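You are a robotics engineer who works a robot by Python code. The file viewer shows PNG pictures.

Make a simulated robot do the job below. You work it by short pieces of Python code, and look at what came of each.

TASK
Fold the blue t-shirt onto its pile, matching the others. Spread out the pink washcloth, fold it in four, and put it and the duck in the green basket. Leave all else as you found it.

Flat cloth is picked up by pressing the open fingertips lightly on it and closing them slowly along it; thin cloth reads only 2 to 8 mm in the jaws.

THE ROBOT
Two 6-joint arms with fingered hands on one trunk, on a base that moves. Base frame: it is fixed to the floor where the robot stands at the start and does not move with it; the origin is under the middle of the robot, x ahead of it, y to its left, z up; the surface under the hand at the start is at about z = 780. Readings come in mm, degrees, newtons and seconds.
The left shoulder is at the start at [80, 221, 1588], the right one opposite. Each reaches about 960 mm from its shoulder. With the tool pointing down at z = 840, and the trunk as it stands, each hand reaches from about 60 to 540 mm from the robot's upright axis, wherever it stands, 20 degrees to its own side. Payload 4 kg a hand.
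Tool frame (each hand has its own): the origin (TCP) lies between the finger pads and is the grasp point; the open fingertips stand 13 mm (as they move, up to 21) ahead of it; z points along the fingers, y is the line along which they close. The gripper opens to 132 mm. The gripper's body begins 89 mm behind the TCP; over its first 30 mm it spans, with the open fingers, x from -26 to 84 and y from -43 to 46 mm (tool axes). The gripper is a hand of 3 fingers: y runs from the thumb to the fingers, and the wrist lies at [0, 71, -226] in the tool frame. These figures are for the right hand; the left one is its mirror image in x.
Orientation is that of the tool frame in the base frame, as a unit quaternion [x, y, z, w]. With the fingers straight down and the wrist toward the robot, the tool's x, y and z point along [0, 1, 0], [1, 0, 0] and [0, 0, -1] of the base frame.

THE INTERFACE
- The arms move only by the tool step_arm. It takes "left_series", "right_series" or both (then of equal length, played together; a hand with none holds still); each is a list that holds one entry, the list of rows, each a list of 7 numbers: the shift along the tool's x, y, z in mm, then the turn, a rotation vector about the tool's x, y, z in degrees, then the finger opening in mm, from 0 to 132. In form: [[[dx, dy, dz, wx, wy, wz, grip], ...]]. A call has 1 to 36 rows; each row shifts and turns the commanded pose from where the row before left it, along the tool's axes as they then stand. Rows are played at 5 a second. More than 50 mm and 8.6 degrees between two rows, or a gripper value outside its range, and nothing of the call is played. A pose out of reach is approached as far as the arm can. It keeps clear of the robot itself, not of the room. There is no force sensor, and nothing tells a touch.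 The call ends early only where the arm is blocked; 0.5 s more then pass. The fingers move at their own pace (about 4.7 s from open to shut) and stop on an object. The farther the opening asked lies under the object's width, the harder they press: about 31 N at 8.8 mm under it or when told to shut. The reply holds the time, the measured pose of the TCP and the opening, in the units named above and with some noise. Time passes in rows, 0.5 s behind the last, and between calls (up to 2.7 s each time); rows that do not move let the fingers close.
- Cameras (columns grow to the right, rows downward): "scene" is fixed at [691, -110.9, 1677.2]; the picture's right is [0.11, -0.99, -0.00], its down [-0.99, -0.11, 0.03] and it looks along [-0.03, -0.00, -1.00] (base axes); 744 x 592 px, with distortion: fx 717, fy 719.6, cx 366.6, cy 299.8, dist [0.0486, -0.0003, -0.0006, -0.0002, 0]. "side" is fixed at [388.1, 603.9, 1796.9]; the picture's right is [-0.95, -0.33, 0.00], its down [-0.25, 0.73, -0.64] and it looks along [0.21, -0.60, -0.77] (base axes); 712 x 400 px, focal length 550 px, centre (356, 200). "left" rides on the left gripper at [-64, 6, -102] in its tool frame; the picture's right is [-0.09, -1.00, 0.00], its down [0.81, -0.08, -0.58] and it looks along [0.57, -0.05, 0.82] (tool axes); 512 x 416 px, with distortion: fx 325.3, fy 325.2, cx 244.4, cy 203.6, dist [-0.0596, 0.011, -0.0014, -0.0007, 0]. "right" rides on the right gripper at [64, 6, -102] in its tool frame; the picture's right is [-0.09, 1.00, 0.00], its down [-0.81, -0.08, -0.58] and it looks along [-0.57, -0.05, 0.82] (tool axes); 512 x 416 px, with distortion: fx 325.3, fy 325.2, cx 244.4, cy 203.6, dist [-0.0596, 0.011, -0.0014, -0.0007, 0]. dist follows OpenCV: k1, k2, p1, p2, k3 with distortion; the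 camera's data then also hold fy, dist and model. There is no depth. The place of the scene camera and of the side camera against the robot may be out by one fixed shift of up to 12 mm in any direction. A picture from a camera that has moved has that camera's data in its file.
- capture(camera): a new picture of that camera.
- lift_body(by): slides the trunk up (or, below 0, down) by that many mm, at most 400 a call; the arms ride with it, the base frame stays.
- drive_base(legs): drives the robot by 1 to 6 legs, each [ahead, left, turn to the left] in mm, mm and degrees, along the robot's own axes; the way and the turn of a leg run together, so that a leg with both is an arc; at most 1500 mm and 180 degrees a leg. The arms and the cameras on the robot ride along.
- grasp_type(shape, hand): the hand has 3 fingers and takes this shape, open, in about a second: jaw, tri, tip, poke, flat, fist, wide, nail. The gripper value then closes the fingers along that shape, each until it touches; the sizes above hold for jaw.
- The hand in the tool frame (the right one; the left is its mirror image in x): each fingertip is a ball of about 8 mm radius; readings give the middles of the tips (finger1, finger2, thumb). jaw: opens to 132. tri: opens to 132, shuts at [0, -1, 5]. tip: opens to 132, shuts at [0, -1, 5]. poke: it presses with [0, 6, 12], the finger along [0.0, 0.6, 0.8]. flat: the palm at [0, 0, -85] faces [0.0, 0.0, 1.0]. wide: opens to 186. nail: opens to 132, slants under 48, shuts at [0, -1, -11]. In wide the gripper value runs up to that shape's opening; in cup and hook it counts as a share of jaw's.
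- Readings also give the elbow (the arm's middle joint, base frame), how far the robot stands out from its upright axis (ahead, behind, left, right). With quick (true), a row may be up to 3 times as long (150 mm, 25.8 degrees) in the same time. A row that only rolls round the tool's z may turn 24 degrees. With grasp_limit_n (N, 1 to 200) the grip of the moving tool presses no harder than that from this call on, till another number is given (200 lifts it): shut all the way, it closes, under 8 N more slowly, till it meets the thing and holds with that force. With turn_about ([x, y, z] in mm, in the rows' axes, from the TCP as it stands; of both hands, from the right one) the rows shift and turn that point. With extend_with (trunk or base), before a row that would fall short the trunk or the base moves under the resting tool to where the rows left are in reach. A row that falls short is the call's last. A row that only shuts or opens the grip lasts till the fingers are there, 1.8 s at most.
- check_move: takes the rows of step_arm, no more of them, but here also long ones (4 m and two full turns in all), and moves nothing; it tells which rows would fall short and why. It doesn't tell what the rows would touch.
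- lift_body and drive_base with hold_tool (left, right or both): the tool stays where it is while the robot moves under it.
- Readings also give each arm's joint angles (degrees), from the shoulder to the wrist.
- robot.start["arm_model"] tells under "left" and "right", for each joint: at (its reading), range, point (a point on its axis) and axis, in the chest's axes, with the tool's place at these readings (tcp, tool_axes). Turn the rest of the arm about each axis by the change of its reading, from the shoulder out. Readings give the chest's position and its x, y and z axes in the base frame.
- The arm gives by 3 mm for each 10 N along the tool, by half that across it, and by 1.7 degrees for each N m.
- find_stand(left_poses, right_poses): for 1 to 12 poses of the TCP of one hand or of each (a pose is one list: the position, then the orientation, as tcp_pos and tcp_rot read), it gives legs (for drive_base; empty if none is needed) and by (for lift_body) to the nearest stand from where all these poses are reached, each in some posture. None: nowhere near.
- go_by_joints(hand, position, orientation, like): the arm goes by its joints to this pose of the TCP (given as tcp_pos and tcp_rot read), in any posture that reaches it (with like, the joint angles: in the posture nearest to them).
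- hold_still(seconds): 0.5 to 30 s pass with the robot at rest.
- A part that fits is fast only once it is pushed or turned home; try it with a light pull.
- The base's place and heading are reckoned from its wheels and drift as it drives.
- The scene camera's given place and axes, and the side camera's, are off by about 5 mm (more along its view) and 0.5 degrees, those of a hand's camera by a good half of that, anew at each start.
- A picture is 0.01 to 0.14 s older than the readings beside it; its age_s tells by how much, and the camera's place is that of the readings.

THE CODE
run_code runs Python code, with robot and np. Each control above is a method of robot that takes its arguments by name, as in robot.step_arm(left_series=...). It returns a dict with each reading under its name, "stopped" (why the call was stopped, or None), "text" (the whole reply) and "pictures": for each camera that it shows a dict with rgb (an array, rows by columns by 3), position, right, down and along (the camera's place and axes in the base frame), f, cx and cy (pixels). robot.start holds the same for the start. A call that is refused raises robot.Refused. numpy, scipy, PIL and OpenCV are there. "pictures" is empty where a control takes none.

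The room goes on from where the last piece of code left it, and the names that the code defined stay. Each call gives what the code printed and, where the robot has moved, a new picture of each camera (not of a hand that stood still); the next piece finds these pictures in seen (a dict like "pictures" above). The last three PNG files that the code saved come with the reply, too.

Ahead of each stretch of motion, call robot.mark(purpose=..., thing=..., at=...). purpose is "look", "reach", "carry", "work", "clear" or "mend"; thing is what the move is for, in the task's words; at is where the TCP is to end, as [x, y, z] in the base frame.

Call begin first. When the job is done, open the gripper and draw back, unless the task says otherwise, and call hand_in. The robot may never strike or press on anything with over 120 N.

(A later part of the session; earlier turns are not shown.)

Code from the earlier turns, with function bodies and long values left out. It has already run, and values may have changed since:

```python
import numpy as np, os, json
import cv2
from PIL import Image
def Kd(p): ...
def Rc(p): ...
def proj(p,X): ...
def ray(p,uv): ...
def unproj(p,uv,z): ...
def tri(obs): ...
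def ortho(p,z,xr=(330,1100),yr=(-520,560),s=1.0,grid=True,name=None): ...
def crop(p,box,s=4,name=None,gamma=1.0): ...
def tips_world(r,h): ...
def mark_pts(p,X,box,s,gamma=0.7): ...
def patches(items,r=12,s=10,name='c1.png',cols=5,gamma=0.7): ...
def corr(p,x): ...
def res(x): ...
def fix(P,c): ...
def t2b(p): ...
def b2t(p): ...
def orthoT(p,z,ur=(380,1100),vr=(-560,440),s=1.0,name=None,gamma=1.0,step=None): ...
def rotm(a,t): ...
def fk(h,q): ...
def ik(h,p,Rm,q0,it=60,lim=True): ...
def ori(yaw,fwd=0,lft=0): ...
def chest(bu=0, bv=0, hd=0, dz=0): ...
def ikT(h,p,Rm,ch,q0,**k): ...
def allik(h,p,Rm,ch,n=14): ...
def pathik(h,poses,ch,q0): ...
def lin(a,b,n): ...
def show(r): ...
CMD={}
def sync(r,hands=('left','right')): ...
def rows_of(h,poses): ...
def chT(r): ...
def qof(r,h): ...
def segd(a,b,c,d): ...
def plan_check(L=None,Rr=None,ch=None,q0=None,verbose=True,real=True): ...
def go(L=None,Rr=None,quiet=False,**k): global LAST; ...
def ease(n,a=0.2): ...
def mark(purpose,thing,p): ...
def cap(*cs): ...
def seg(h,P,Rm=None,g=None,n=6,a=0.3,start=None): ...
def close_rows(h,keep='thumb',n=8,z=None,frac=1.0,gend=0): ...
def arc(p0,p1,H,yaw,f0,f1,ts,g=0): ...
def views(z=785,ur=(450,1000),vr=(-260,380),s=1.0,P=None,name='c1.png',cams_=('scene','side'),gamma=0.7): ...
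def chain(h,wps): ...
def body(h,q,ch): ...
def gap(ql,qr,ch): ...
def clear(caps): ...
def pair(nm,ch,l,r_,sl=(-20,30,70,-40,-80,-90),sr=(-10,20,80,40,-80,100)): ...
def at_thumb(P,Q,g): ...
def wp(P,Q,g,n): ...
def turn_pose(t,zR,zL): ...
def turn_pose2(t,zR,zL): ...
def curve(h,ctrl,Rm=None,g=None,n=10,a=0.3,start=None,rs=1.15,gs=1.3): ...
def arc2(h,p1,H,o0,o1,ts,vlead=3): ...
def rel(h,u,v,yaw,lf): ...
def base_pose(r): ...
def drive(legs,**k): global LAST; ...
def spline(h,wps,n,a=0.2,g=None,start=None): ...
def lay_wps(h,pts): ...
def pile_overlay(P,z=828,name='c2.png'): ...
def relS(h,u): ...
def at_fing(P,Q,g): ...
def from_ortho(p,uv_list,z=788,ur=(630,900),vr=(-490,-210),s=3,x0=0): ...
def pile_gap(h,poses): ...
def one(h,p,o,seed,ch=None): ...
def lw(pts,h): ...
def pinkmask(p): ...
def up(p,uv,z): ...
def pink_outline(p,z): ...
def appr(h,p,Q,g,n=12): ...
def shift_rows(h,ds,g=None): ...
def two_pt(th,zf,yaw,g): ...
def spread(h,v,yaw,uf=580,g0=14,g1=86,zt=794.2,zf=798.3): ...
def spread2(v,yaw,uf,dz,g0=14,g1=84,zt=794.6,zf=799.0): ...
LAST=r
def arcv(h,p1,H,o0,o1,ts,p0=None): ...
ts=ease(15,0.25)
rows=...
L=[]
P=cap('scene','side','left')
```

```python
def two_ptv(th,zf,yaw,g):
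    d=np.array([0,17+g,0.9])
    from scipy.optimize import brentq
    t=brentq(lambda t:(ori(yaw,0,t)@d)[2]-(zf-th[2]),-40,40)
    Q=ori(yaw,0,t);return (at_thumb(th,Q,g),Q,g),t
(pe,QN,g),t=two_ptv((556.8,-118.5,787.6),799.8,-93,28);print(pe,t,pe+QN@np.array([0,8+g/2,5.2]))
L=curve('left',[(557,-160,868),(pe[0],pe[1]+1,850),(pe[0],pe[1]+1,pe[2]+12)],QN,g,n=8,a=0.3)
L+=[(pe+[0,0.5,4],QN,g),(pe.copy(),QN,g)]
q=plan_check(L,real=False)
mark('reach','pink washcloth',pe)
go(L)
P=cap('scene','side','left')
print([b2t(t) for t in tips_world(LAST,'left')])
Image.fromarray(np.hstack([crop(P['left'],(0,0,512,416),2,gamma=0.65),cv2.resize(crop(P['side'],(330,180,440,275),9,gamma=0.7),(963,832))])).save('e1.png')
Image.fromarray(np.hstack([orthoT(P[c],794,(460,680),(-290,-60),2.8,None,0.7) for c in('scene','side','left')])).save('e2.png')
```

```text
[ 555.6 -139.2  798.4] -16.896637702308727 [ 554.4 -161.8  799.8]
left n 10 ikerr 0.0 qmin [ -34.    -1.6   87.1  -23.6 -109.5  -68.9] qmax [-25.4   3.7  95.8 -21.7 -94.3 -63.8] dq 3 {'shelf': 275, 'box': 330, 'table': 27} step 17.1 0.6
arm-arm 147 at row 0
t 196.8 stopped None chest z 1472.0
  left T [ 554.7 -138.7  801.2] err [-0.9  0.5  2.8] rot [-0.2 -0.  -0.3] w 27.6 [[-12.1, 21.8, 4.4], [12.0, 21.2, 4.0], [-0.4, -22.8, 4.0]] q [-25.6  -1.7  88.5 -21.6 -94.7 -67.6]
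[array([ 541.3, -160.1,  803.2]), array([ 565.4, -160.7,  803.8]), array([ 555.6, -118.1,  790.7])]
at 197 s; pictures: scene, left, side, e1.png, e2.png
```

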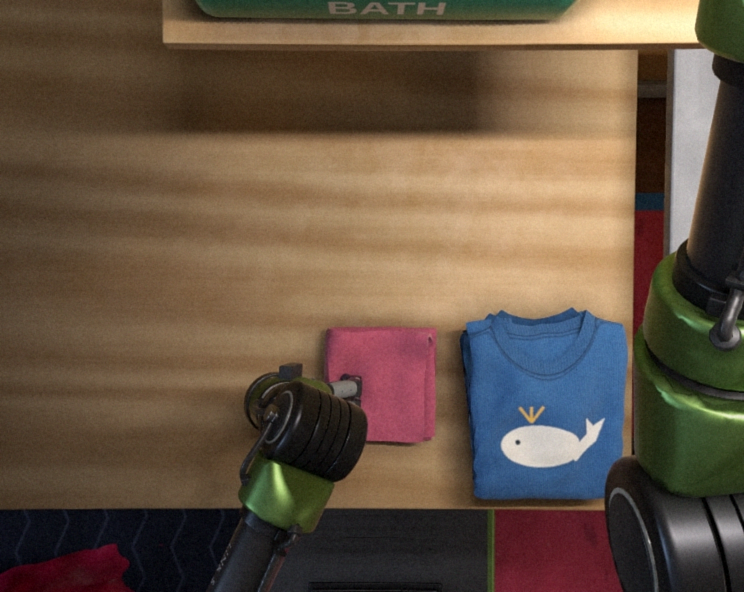

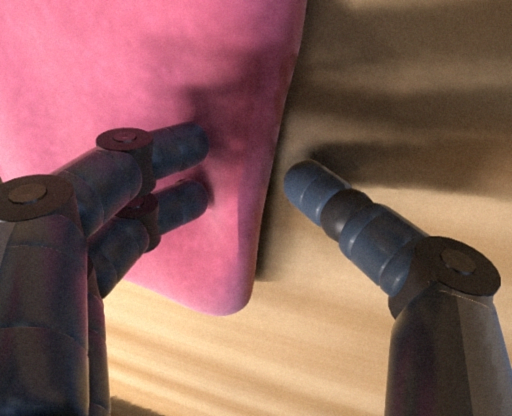

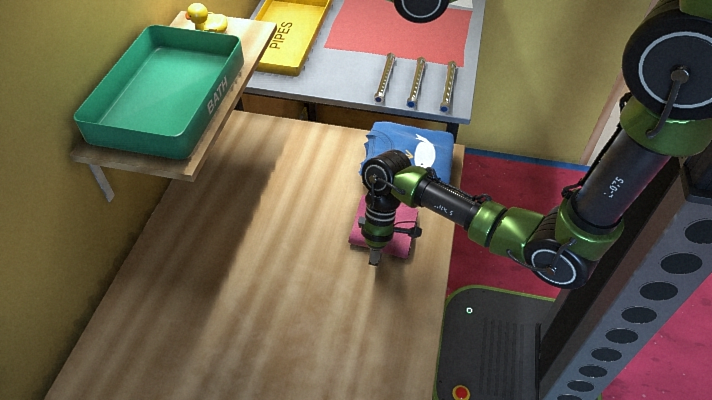

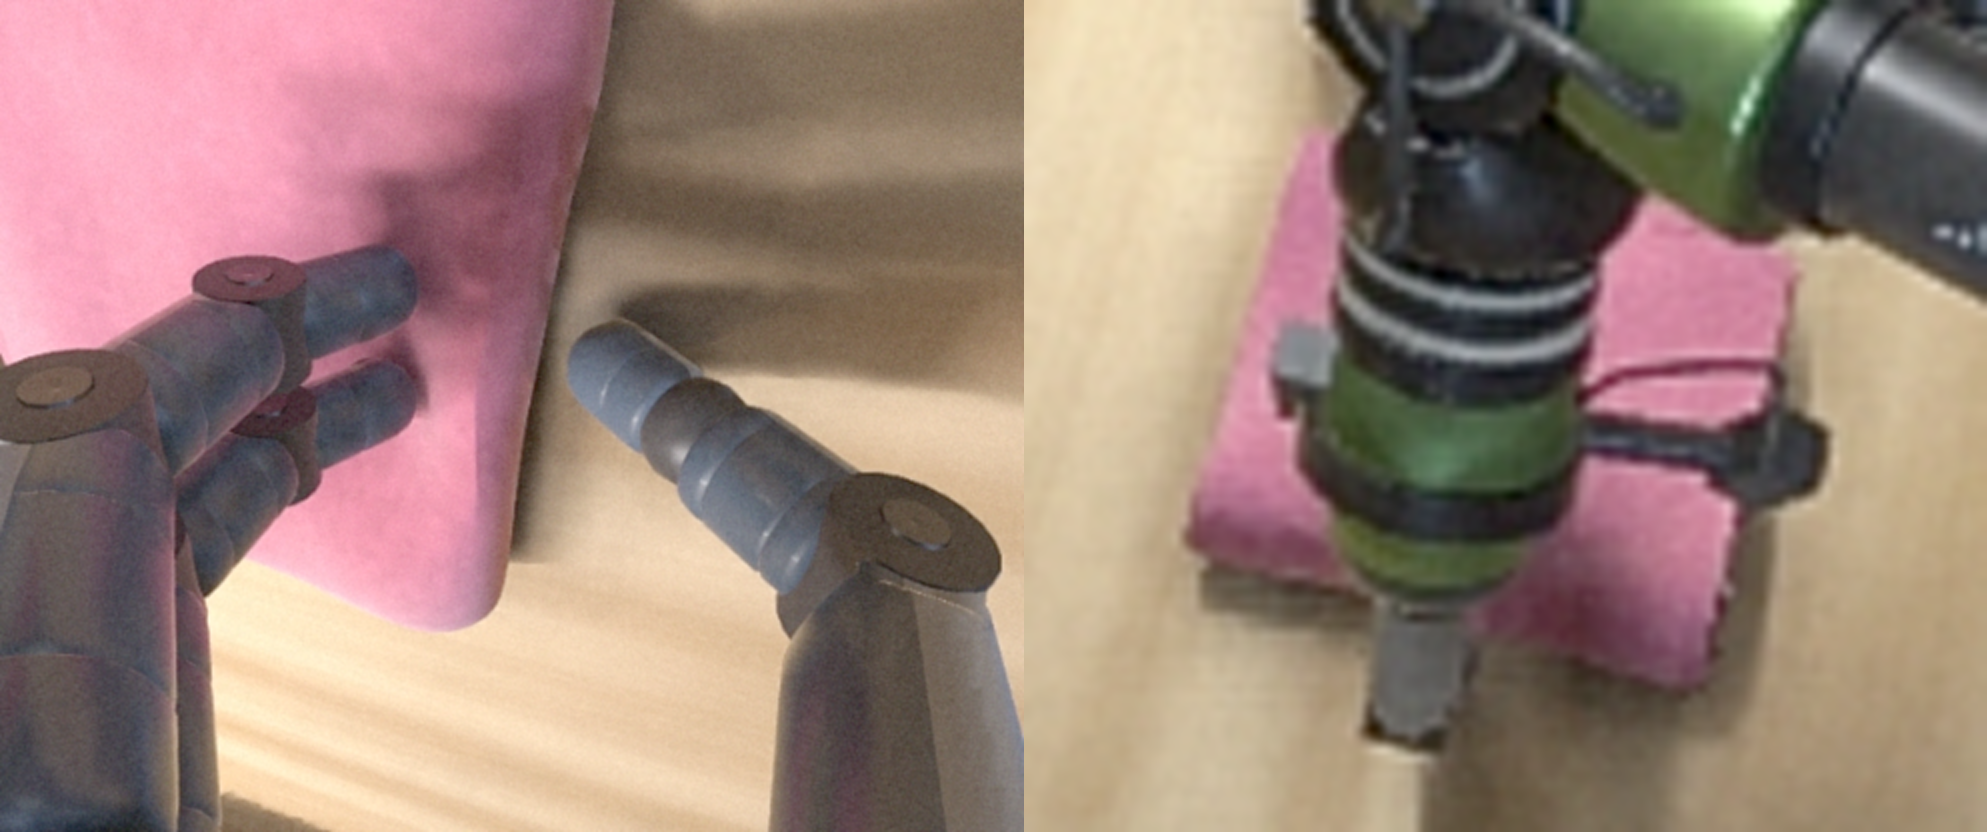

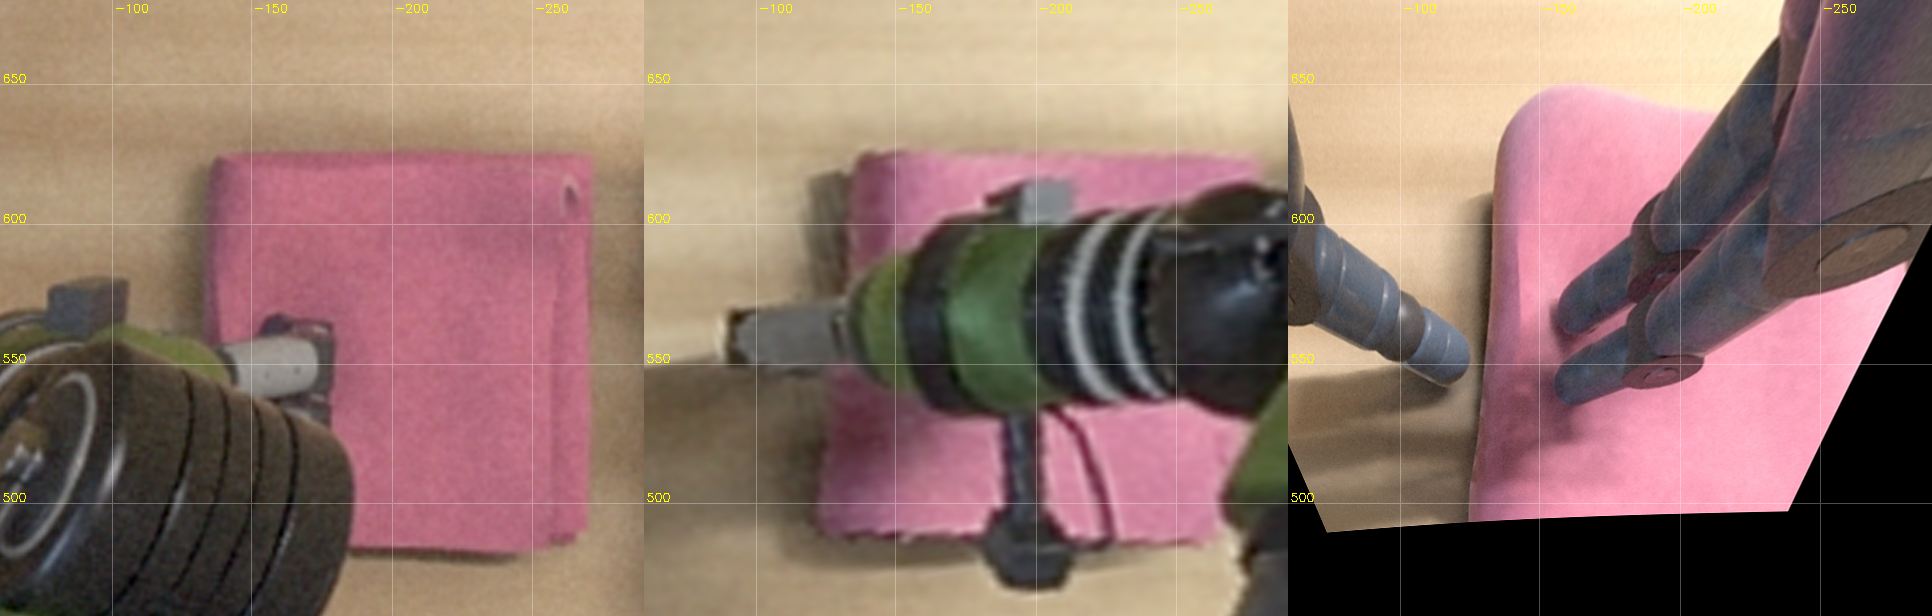

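```python
pf=pe+QN@np.array([0,8+28/2,5.2])
L=[]
for i,g_ in enumerate([24,20,16,12,8,4,0,0]):
    Q=ori(-93,0,-17-min(i+1,5)*0.9)
    L.append((at_fing(pf+[0,0,0.25*i],Q,max(g_,8)),Q,g_))
    print(g_,L[-1][0].round(1),(L[-1][0]+Q@np.array([0,-9-max(g_,8)/2,4.3])).round(1))
go(L,grasp_limit_n=15)
P=cap('scene','side','left')
print([b2t(t) for t in tips_world(LAST,'left')])
Image.fromarray(np.hstack([crop(P['left'],(0,0,512,416),2,gamma=0.65),cv2.resize(crop(P['side'],(330,180,440,275),9,gamma=0.7),(963,832))])).save('e1.png')
Image.fromarray(np.hstack([orthoT(P[c],794,(460,680),(-290,-60),2.8,None,0.7) for c in('scene','side','left')])).save('e2.png')
```

```text
24 [ 555.5 -141.2  798.6] [ 556.6 -122.5  788.1]
20 [ 555.4 -143.1  799.2] [ 556.4 -126.5  789. ]
16 [ 555.3 -145.   799.8] [ 556.2 -130.4  790. ]
12 [ 555.2 -146.8  800.5] [ 556.  -134.3  791.2]
8 [ 555.1 -148.7  801.2] [ 555.8 -138.2  792.5]
4 [ 555.1 -148.7  801.5] [ 555.8 -138.2  792.7]
0 [ 555.1 -148.7  801.7] [ 555.8 -138.2  793. ]
0 [ 555.1 -148.7  802. ] [ 555.8 -138.2  793.2]
t 198.9 stopped None chest z 1471.9
  left T [ 554.8 -148.4  803.6] err [-0.3  0.3  1.6] rot [ 0.   0.2 -0.4] w 14.3 [[-11.5, 10.5, 2.7], [11.4, 11.8, 4.0], [1.2, -9.0, 1.2]] q [-24.3  -2.3  89.4 -17.7 -92.9 -68.6]
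[array([ 542.7, -158.5,  804.8]), array([ 565.5, -161.4,  804.4]), array([ 556.5, -140.5,  799.2])]
at 199 s; pictures: scene, left, side, e1.png, e2.png
```

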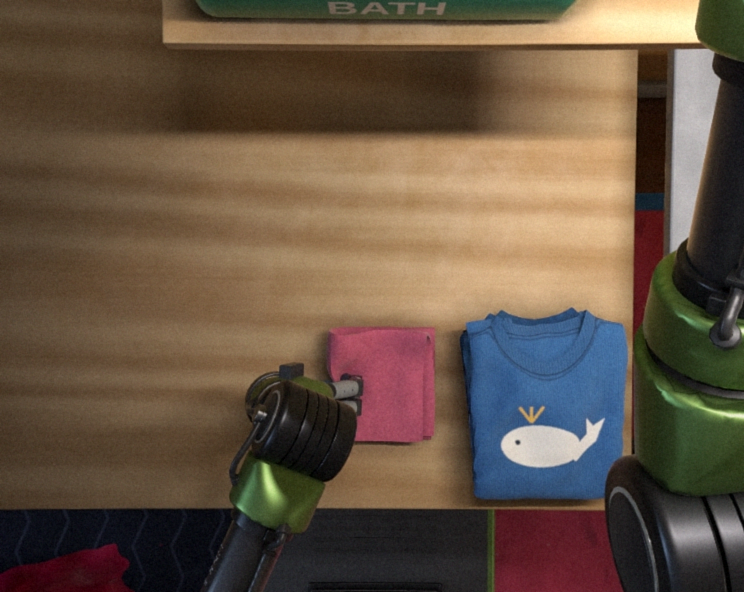

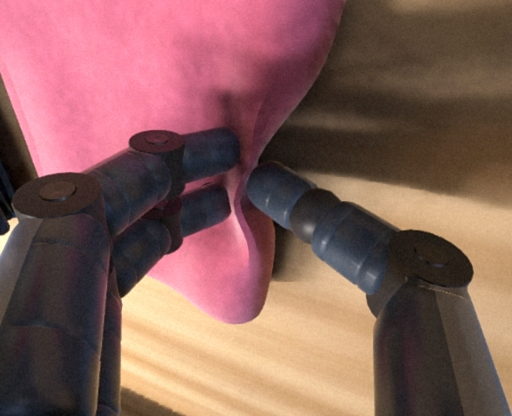

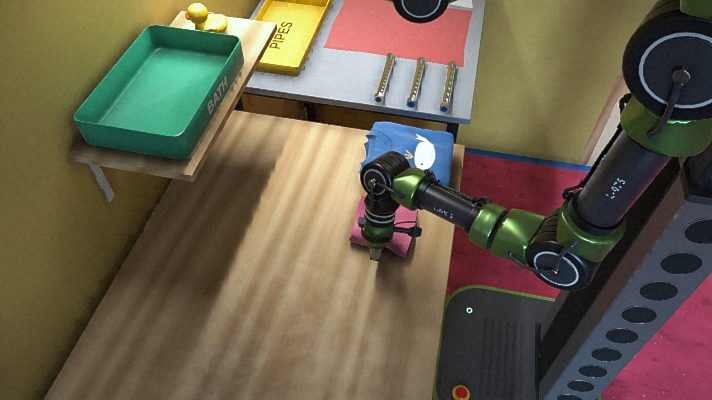

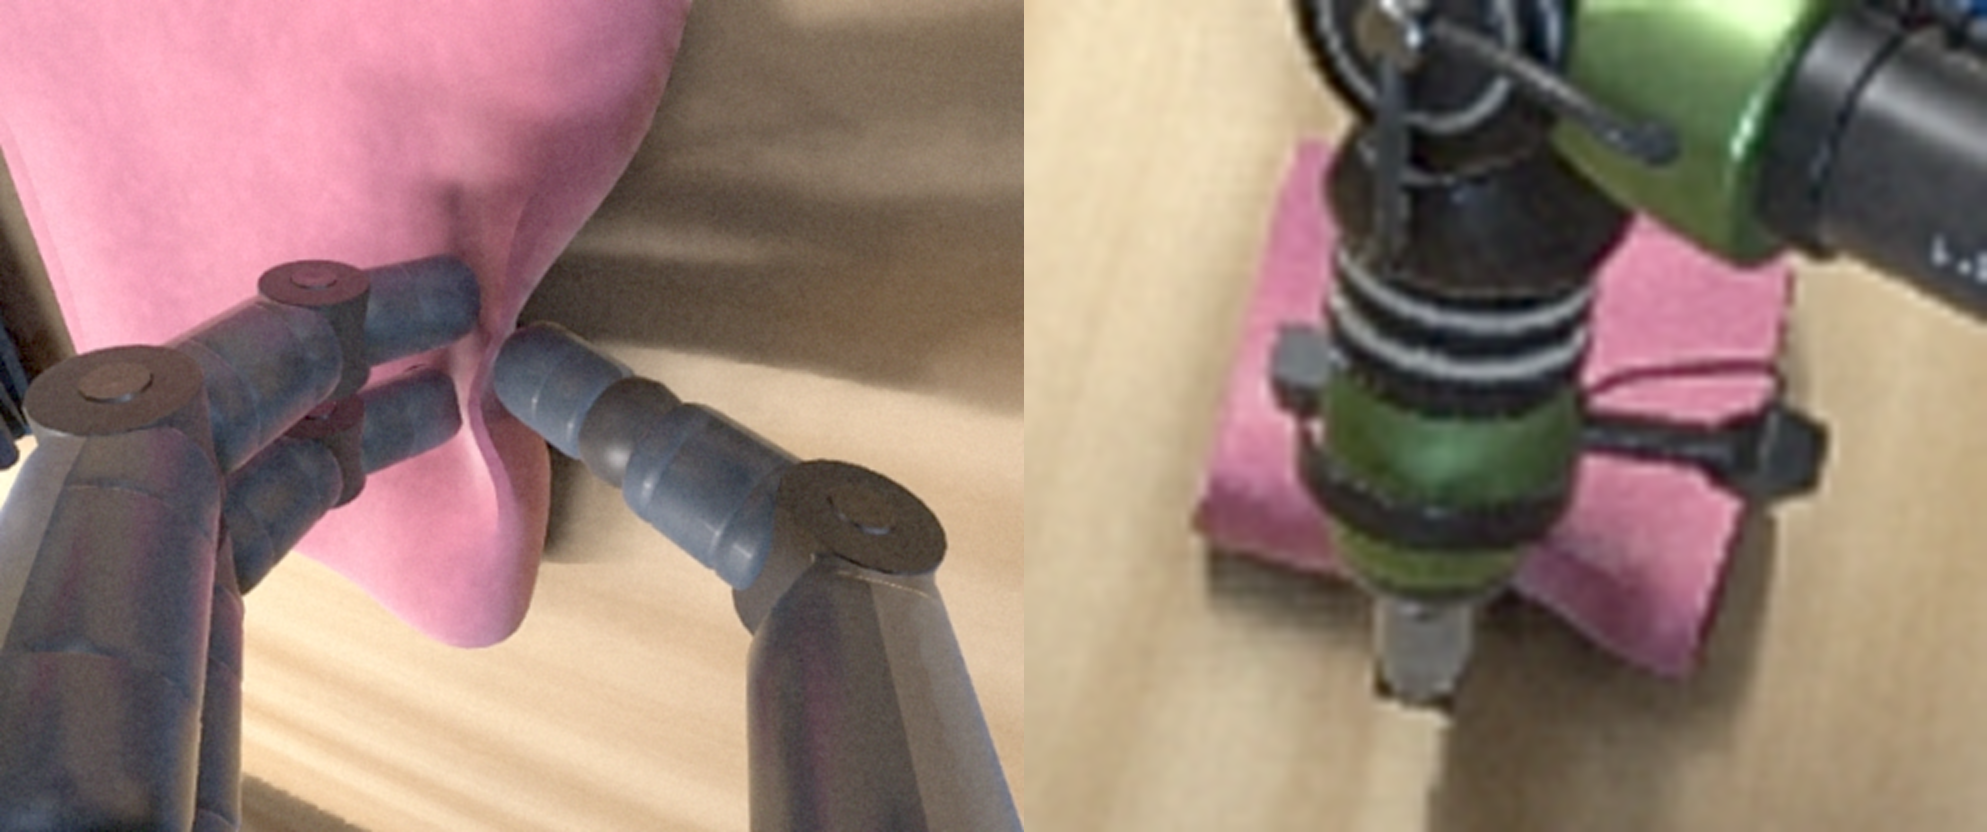

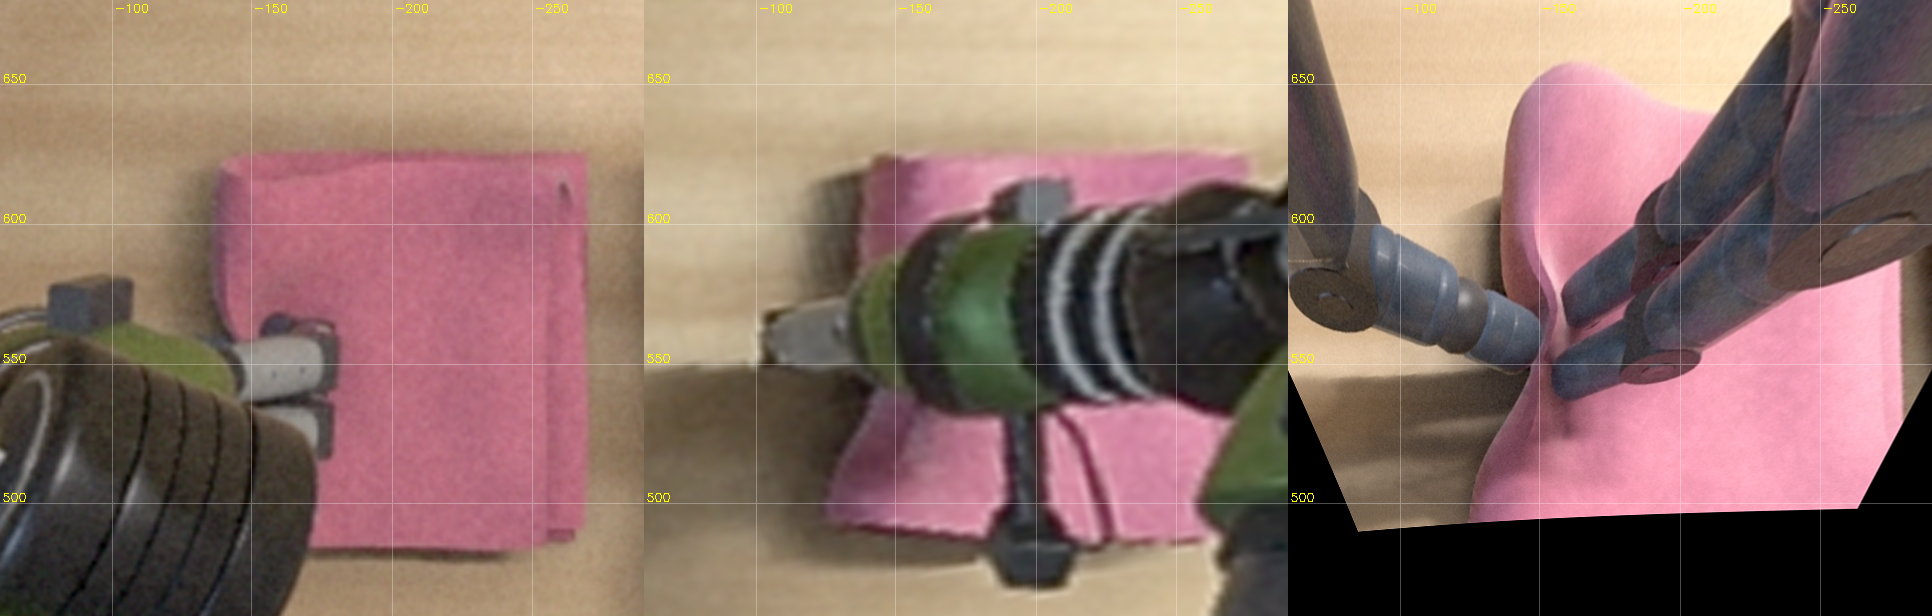

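```python
P=cap('scene','side','right');PD=P
ims=[]
for z in (1147,1083):
    ims.append(np.hstack([orthoT(P[c],z,(860,1140),(-520,0),1.7,None,0.9) for c in('side','right')]))
Image.fromarray(np.vstack(ims)).save('e3.png')
crop(P['right'],(80,0,400,170),5,'e4.png',1.3);
print(b2t(P['right']['position']))
```

```text
[ 849.  -408.2 1304.5]
at 199 s; pictures: e3.png, e4.png
```

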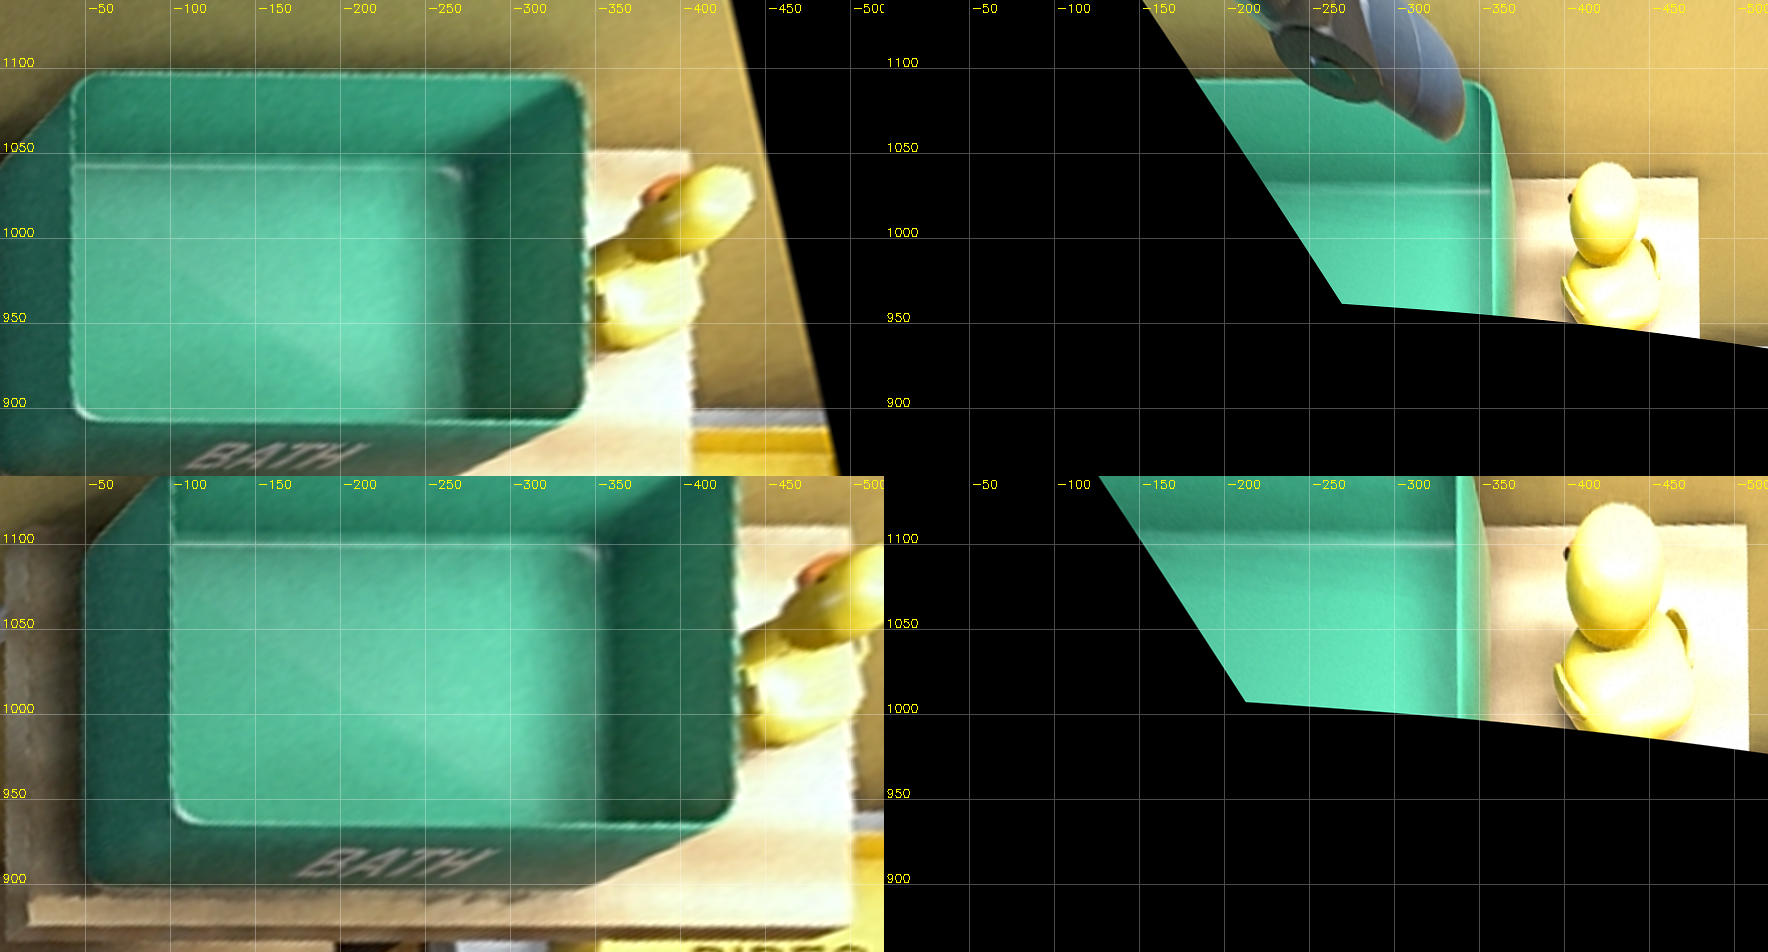

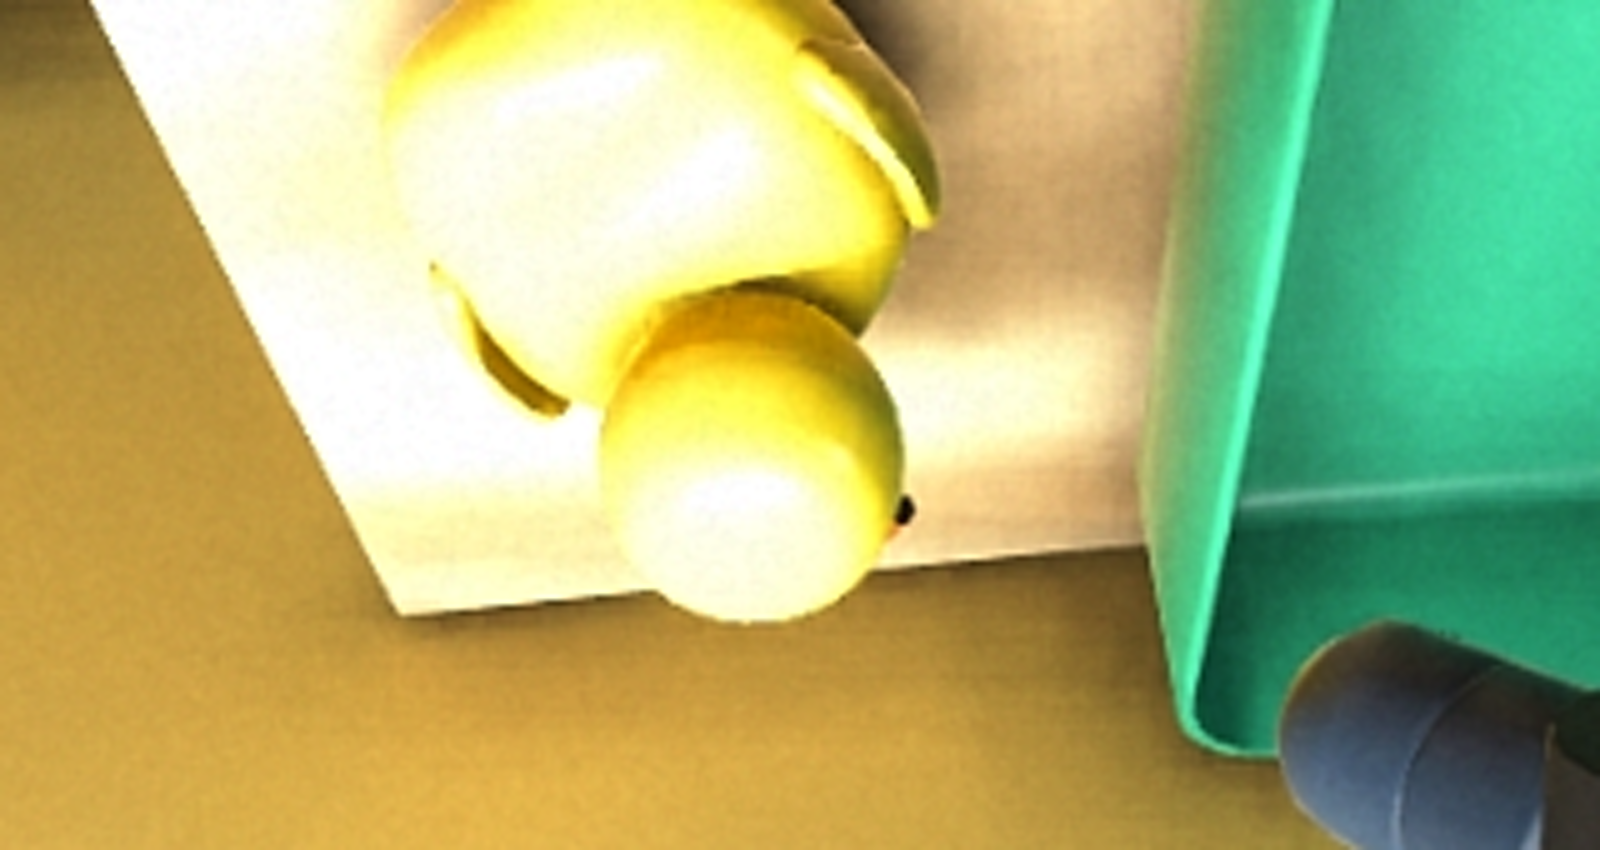

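```python
L1=spline('left',[((557,-165,870),(-96,0,-8)),((575,-165,945),(-104,0,0)),((610,-158,1020),(-118,2,0))],n=12,a=0.3)
st=[L1[-1][0],L1[-1][1],0]
L2=spline('left',[((700,-146,1190),(-150,8,0)),((810,-140,1292),(-172,12,0)),((890,-140,1300),(-179,12,0)),((926,-140,1285),(-179,12,0))],n=17,a=0.3,start=st)
q=plan_check(L1+L2,real=True)
mark('carry','pink washcloth',(1033,-140,1115))
go(L1)
P=cap('scene','side','left')
c=proj(P['side'],np.array([t2b(CMD['left'][0]+[0,0,-50])]));c=np.array(c).reshape(-1)[:2].astype(int);print(c)
Image.fromarray(np.hstack([crop(P['left'],(0,0,512,416),2,gamma=0.65),crop(P['side'],(c[0]-65,c[1]-52,c[0]+65,c[1]+52),8,gamma=0.7)])).save('e1.png')
```

```text
left n 29 ikerr 15.3 qmin [ -36.4   -1.6   75.7  -46.6 -115.  -168.5] qmax [-15.1  55.8 116.7 -12.7 -80.8 -67.4] dq 8 {'shelf': 127, 'box': 330, 'table': 31} step 42.0 6.6
arm-arm 58 at row 14
left hand would fall short: row 7 (row 7: joint 5 at its end (1 is at the shoulder); short by 25.0 mm and 3.0 degrees; another posture of the arm reaches the last pose; with extend_with the robot looks for a place from which the rows are in reach)
left fingertips at the last pose, as now bent (base frame): [[923.0, -24.0, 1281.0], [925.0, -48.0, 1280.0], [943.0, -33.0, 1287.0]]
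t 200.8 stopped None chest z 1471.8
  left T [ 566.2 -163.9  917.5] err [ -43.8   -5.9 -102.5] rot [-3.3  2.3 16.5] w 13.6 [[-12.3, 10.3, 2.6], [12.1, 10.7, 3.0], [1.2, -9.0, 1.2]] q [ -35.9    4.4   99.8  -37.7 -115.3  -78.4]
[356 183]
at 201 s; pictures: scene, left, side
```

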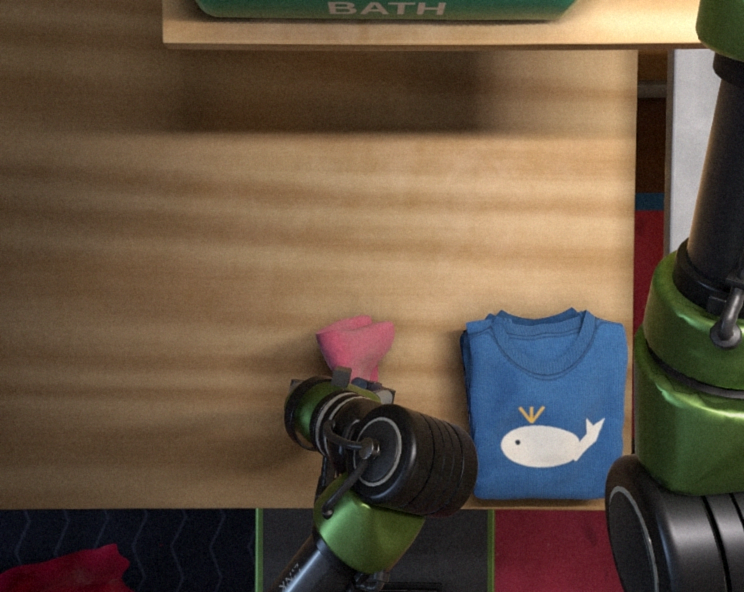

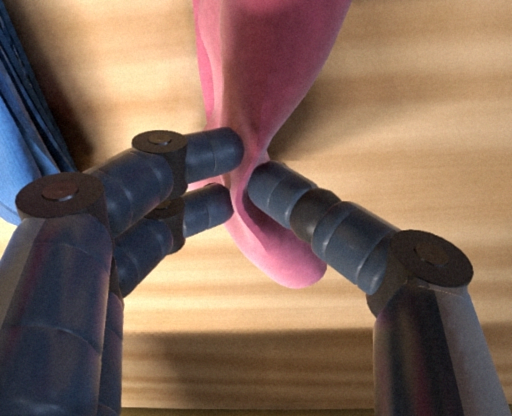

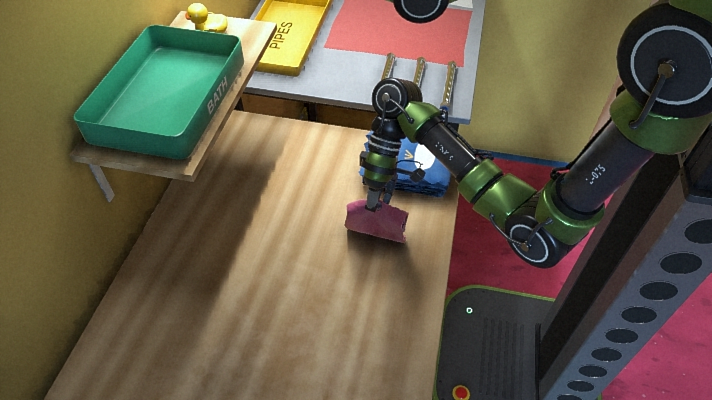

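```python
print(LAST['text'][:900])
Image.fromarray(np.hstack([crop(P['scene'],(300,300,430,420),7,gamma=0.65),crop(P['side'],(335,170,425,254),10,gamma=0.6)])).save('e1.png')
```

```text
clock: 200.8
left_tcp_pos: [581.1, -98.8, 917.5]
left_tcp_rot: [0.999, -0.043, 0.005, 0.026]
left_width: 13.6
left_shape: jaw
left_fingertips: [[-12.3, 10.3, 2.6], [12.1, 10.7, 3.0], [1.2, -9.0, 1.2]]
left_joint angles: [-35.9, 4.4, 0.0, 99.8, -37.7, -115.3, -78.4]
left_elbow: [273.0, 10.0, 1101.0]
left hand out of reach, approached as far as the arm can: row 7 (row 7: joint 5 at its end (1 is at the shoulder); short by 25.0 mm and 3.0 degrees)
right_tcp_pos: [996.5, -303.6, 1249.0]
right_tcp_rot: [-0.055, 0.964, 0.015, 0.259]
right_width: 70.3
right_shape: jaw
right_fingertips: [[11.6, 42.6, 4.6], [-11.6, 43.0, 5.4], [-0.5, -44.5, 4.2]]
right_joint angles: [-7.4, 53.5, 0.0, 71.8, -43.9, -97.9, -88.7]
right_elbow: [580.0, -319.0, 1280.0]
left joints allow a turn about the tool's z of: [100.0, 0.0]
trunk travel left (down, up): [-724.0, 116.0]
robot x, y, heading: [160.4, -185.4, 6.5]
sta
at 201 s; pictures: e1.png
```

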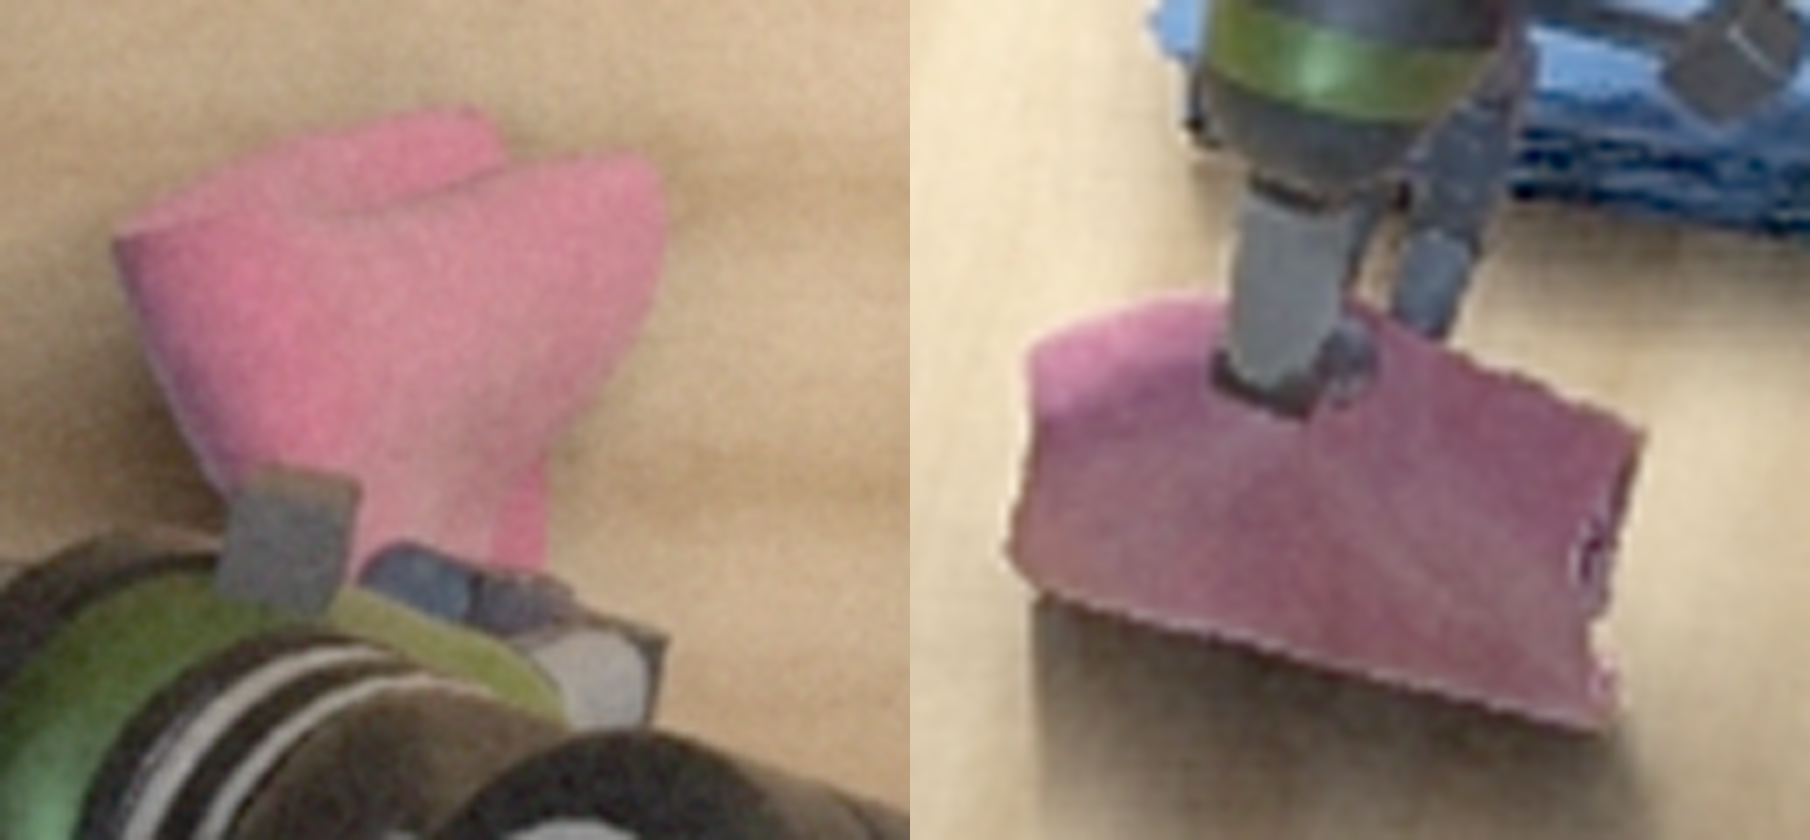

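```python
sync(LAST,('left',));CMD['left'][2]=0
print(CMD['left'][0]);Qc=CMD['left'][1];print(Qc.round(3))
print(robot.check_move(left_series=[[[0,0,0,0,0,0,0]]])['text']);print(tips_world(LAST,'left'))
L2=spline('left',[((590,-150,960),(-116,5,-6)),((640,-138,1060),(-142,9,-4)),((720,-135,1195),(-166,11,0)),((815,-138,1290),(-177,12,0)),((890,-140,1300),(-179,12,0)),((926,-140,1288),(-179,12,0))],n=22,a=0.25)
q=plan_check(L2,real=True)
```

```text
[ 566.2 -163.9  917.5]
[[ 1.  -0.2  0. ]
 [-0.2 -1.  -0.1]
 [ 0.   0.1 -1. ]]
every row is in reach
left fingertips at the last pose, as now bent (base frame): [[568.0, -108.0, 915.0], [592.0, -111.0, 915.0], [582.0, -90.0, 916.0]]
[[ 568.  -108.1  915.3]
 [ 592.3 -110.6  915.2]
 [ 583.1  -90.   915.9]]
left n 22 ikerr 0.1 qmin [ -35.5    1.8   75.8  -39.9 -114.5 -168.5] qmax [-15.1  56.1 120.9 -12.7 -81.2 -79.4] dq 10 {'shelf': 130, 'box': 332, 'table': 157} step 37.5 8.1
arm-arm 105 at row 21
every row is in reach
left fingertips at the last pose, as now bent (base frame): [[925.0, -23.0, 1283.0], [927.0, -46.0, 1283.0], [945.0, -32.0, 1289.0]]
at 201 s; pictures: scene, side
```

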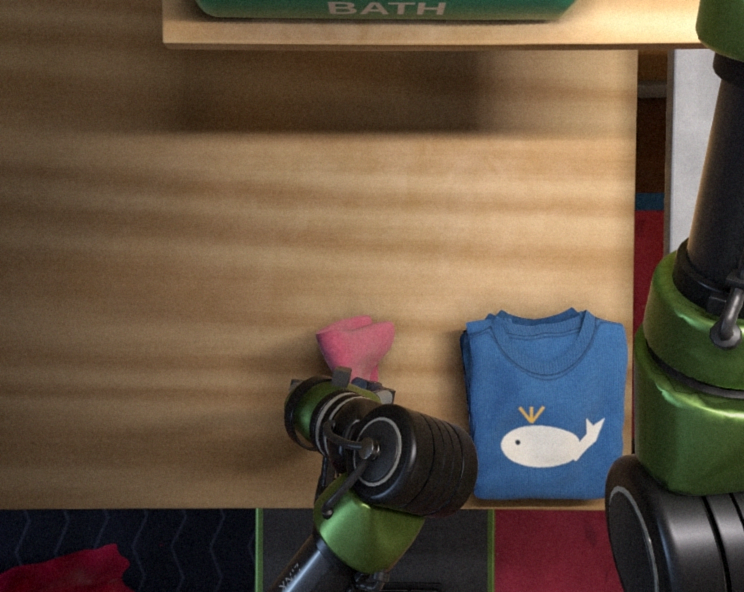

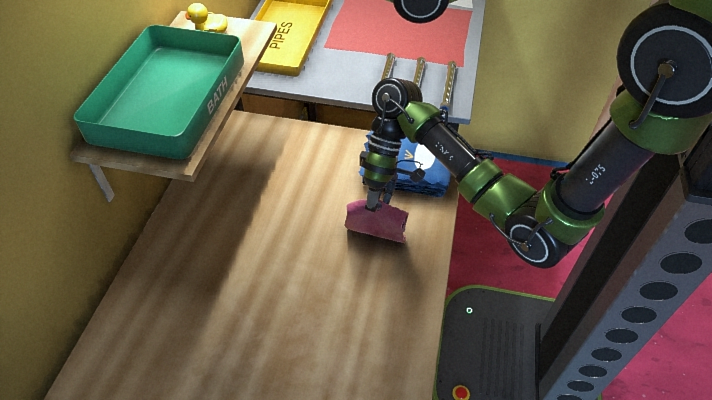

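```python
mark('carry','pink washcloth',(1033,-140,1115))
go(L2)
P=cap('scene','side','left','right')
c=proj(P['side'],np.array([t2b(CMD['left'][0]+[0,0,-70])]));c=np.array(c).reshape(-1)[:2].astype(int);print(c)
y0=max(0,c[1]-70)
Image.fromarray(np.hstack([crop(P['left'],(0,0,512,416),2,gamma=0.75),crop(P['side'],(c[0]-85,y0,c[0]+85,y0+139),6,gamma=0.7)[:832]])).save('e1.png')
```

```text
t 205.7 stopped None chest z 1471.9
  left T [ 926.6 -139.8 1287.8] err [ 0.6  0.2 -0.2] rot [-0.3 -0.1  0. ] w 10.1 [[-12.3, 9.5, 3.7], [12.4, 10.5, 3.6], [-0.6, -7.7, 1.2]] q [ -15.    55.5   77.5  -12.6  -82.  -167.8]
[174  65]
at 206 s; pictures: scene, left, side
```

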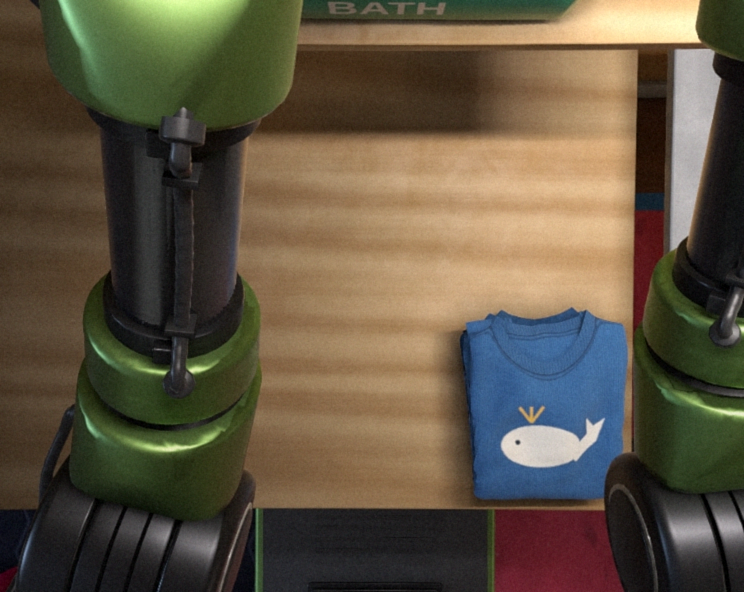

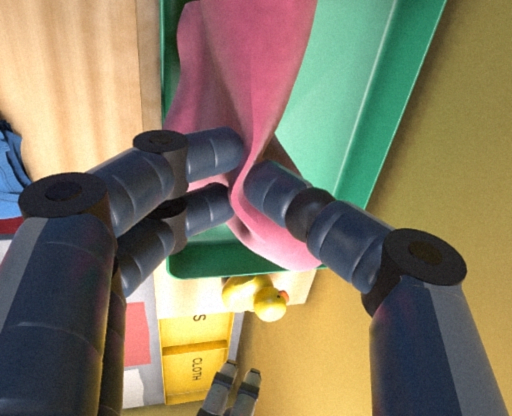

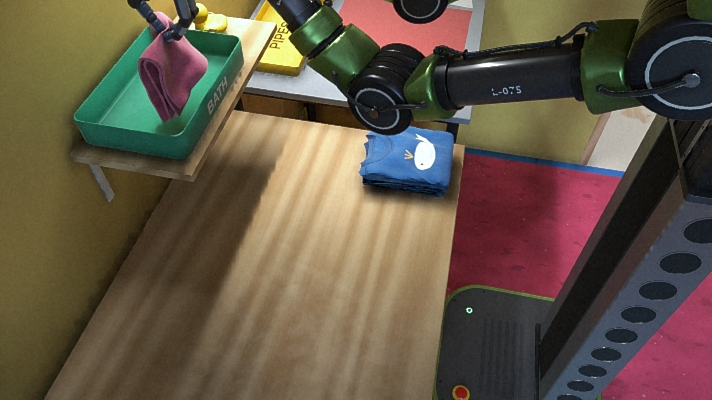

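```python
Image.fromarray(np.hstack([crop(P['left'],(140,0,360,290),4,gamma=1.0),crop(P['side'],(120,0,230,145),8,gamma=0.7)])).save('e5.png')
```

```text
at 206 s; pictures: e5.png
```

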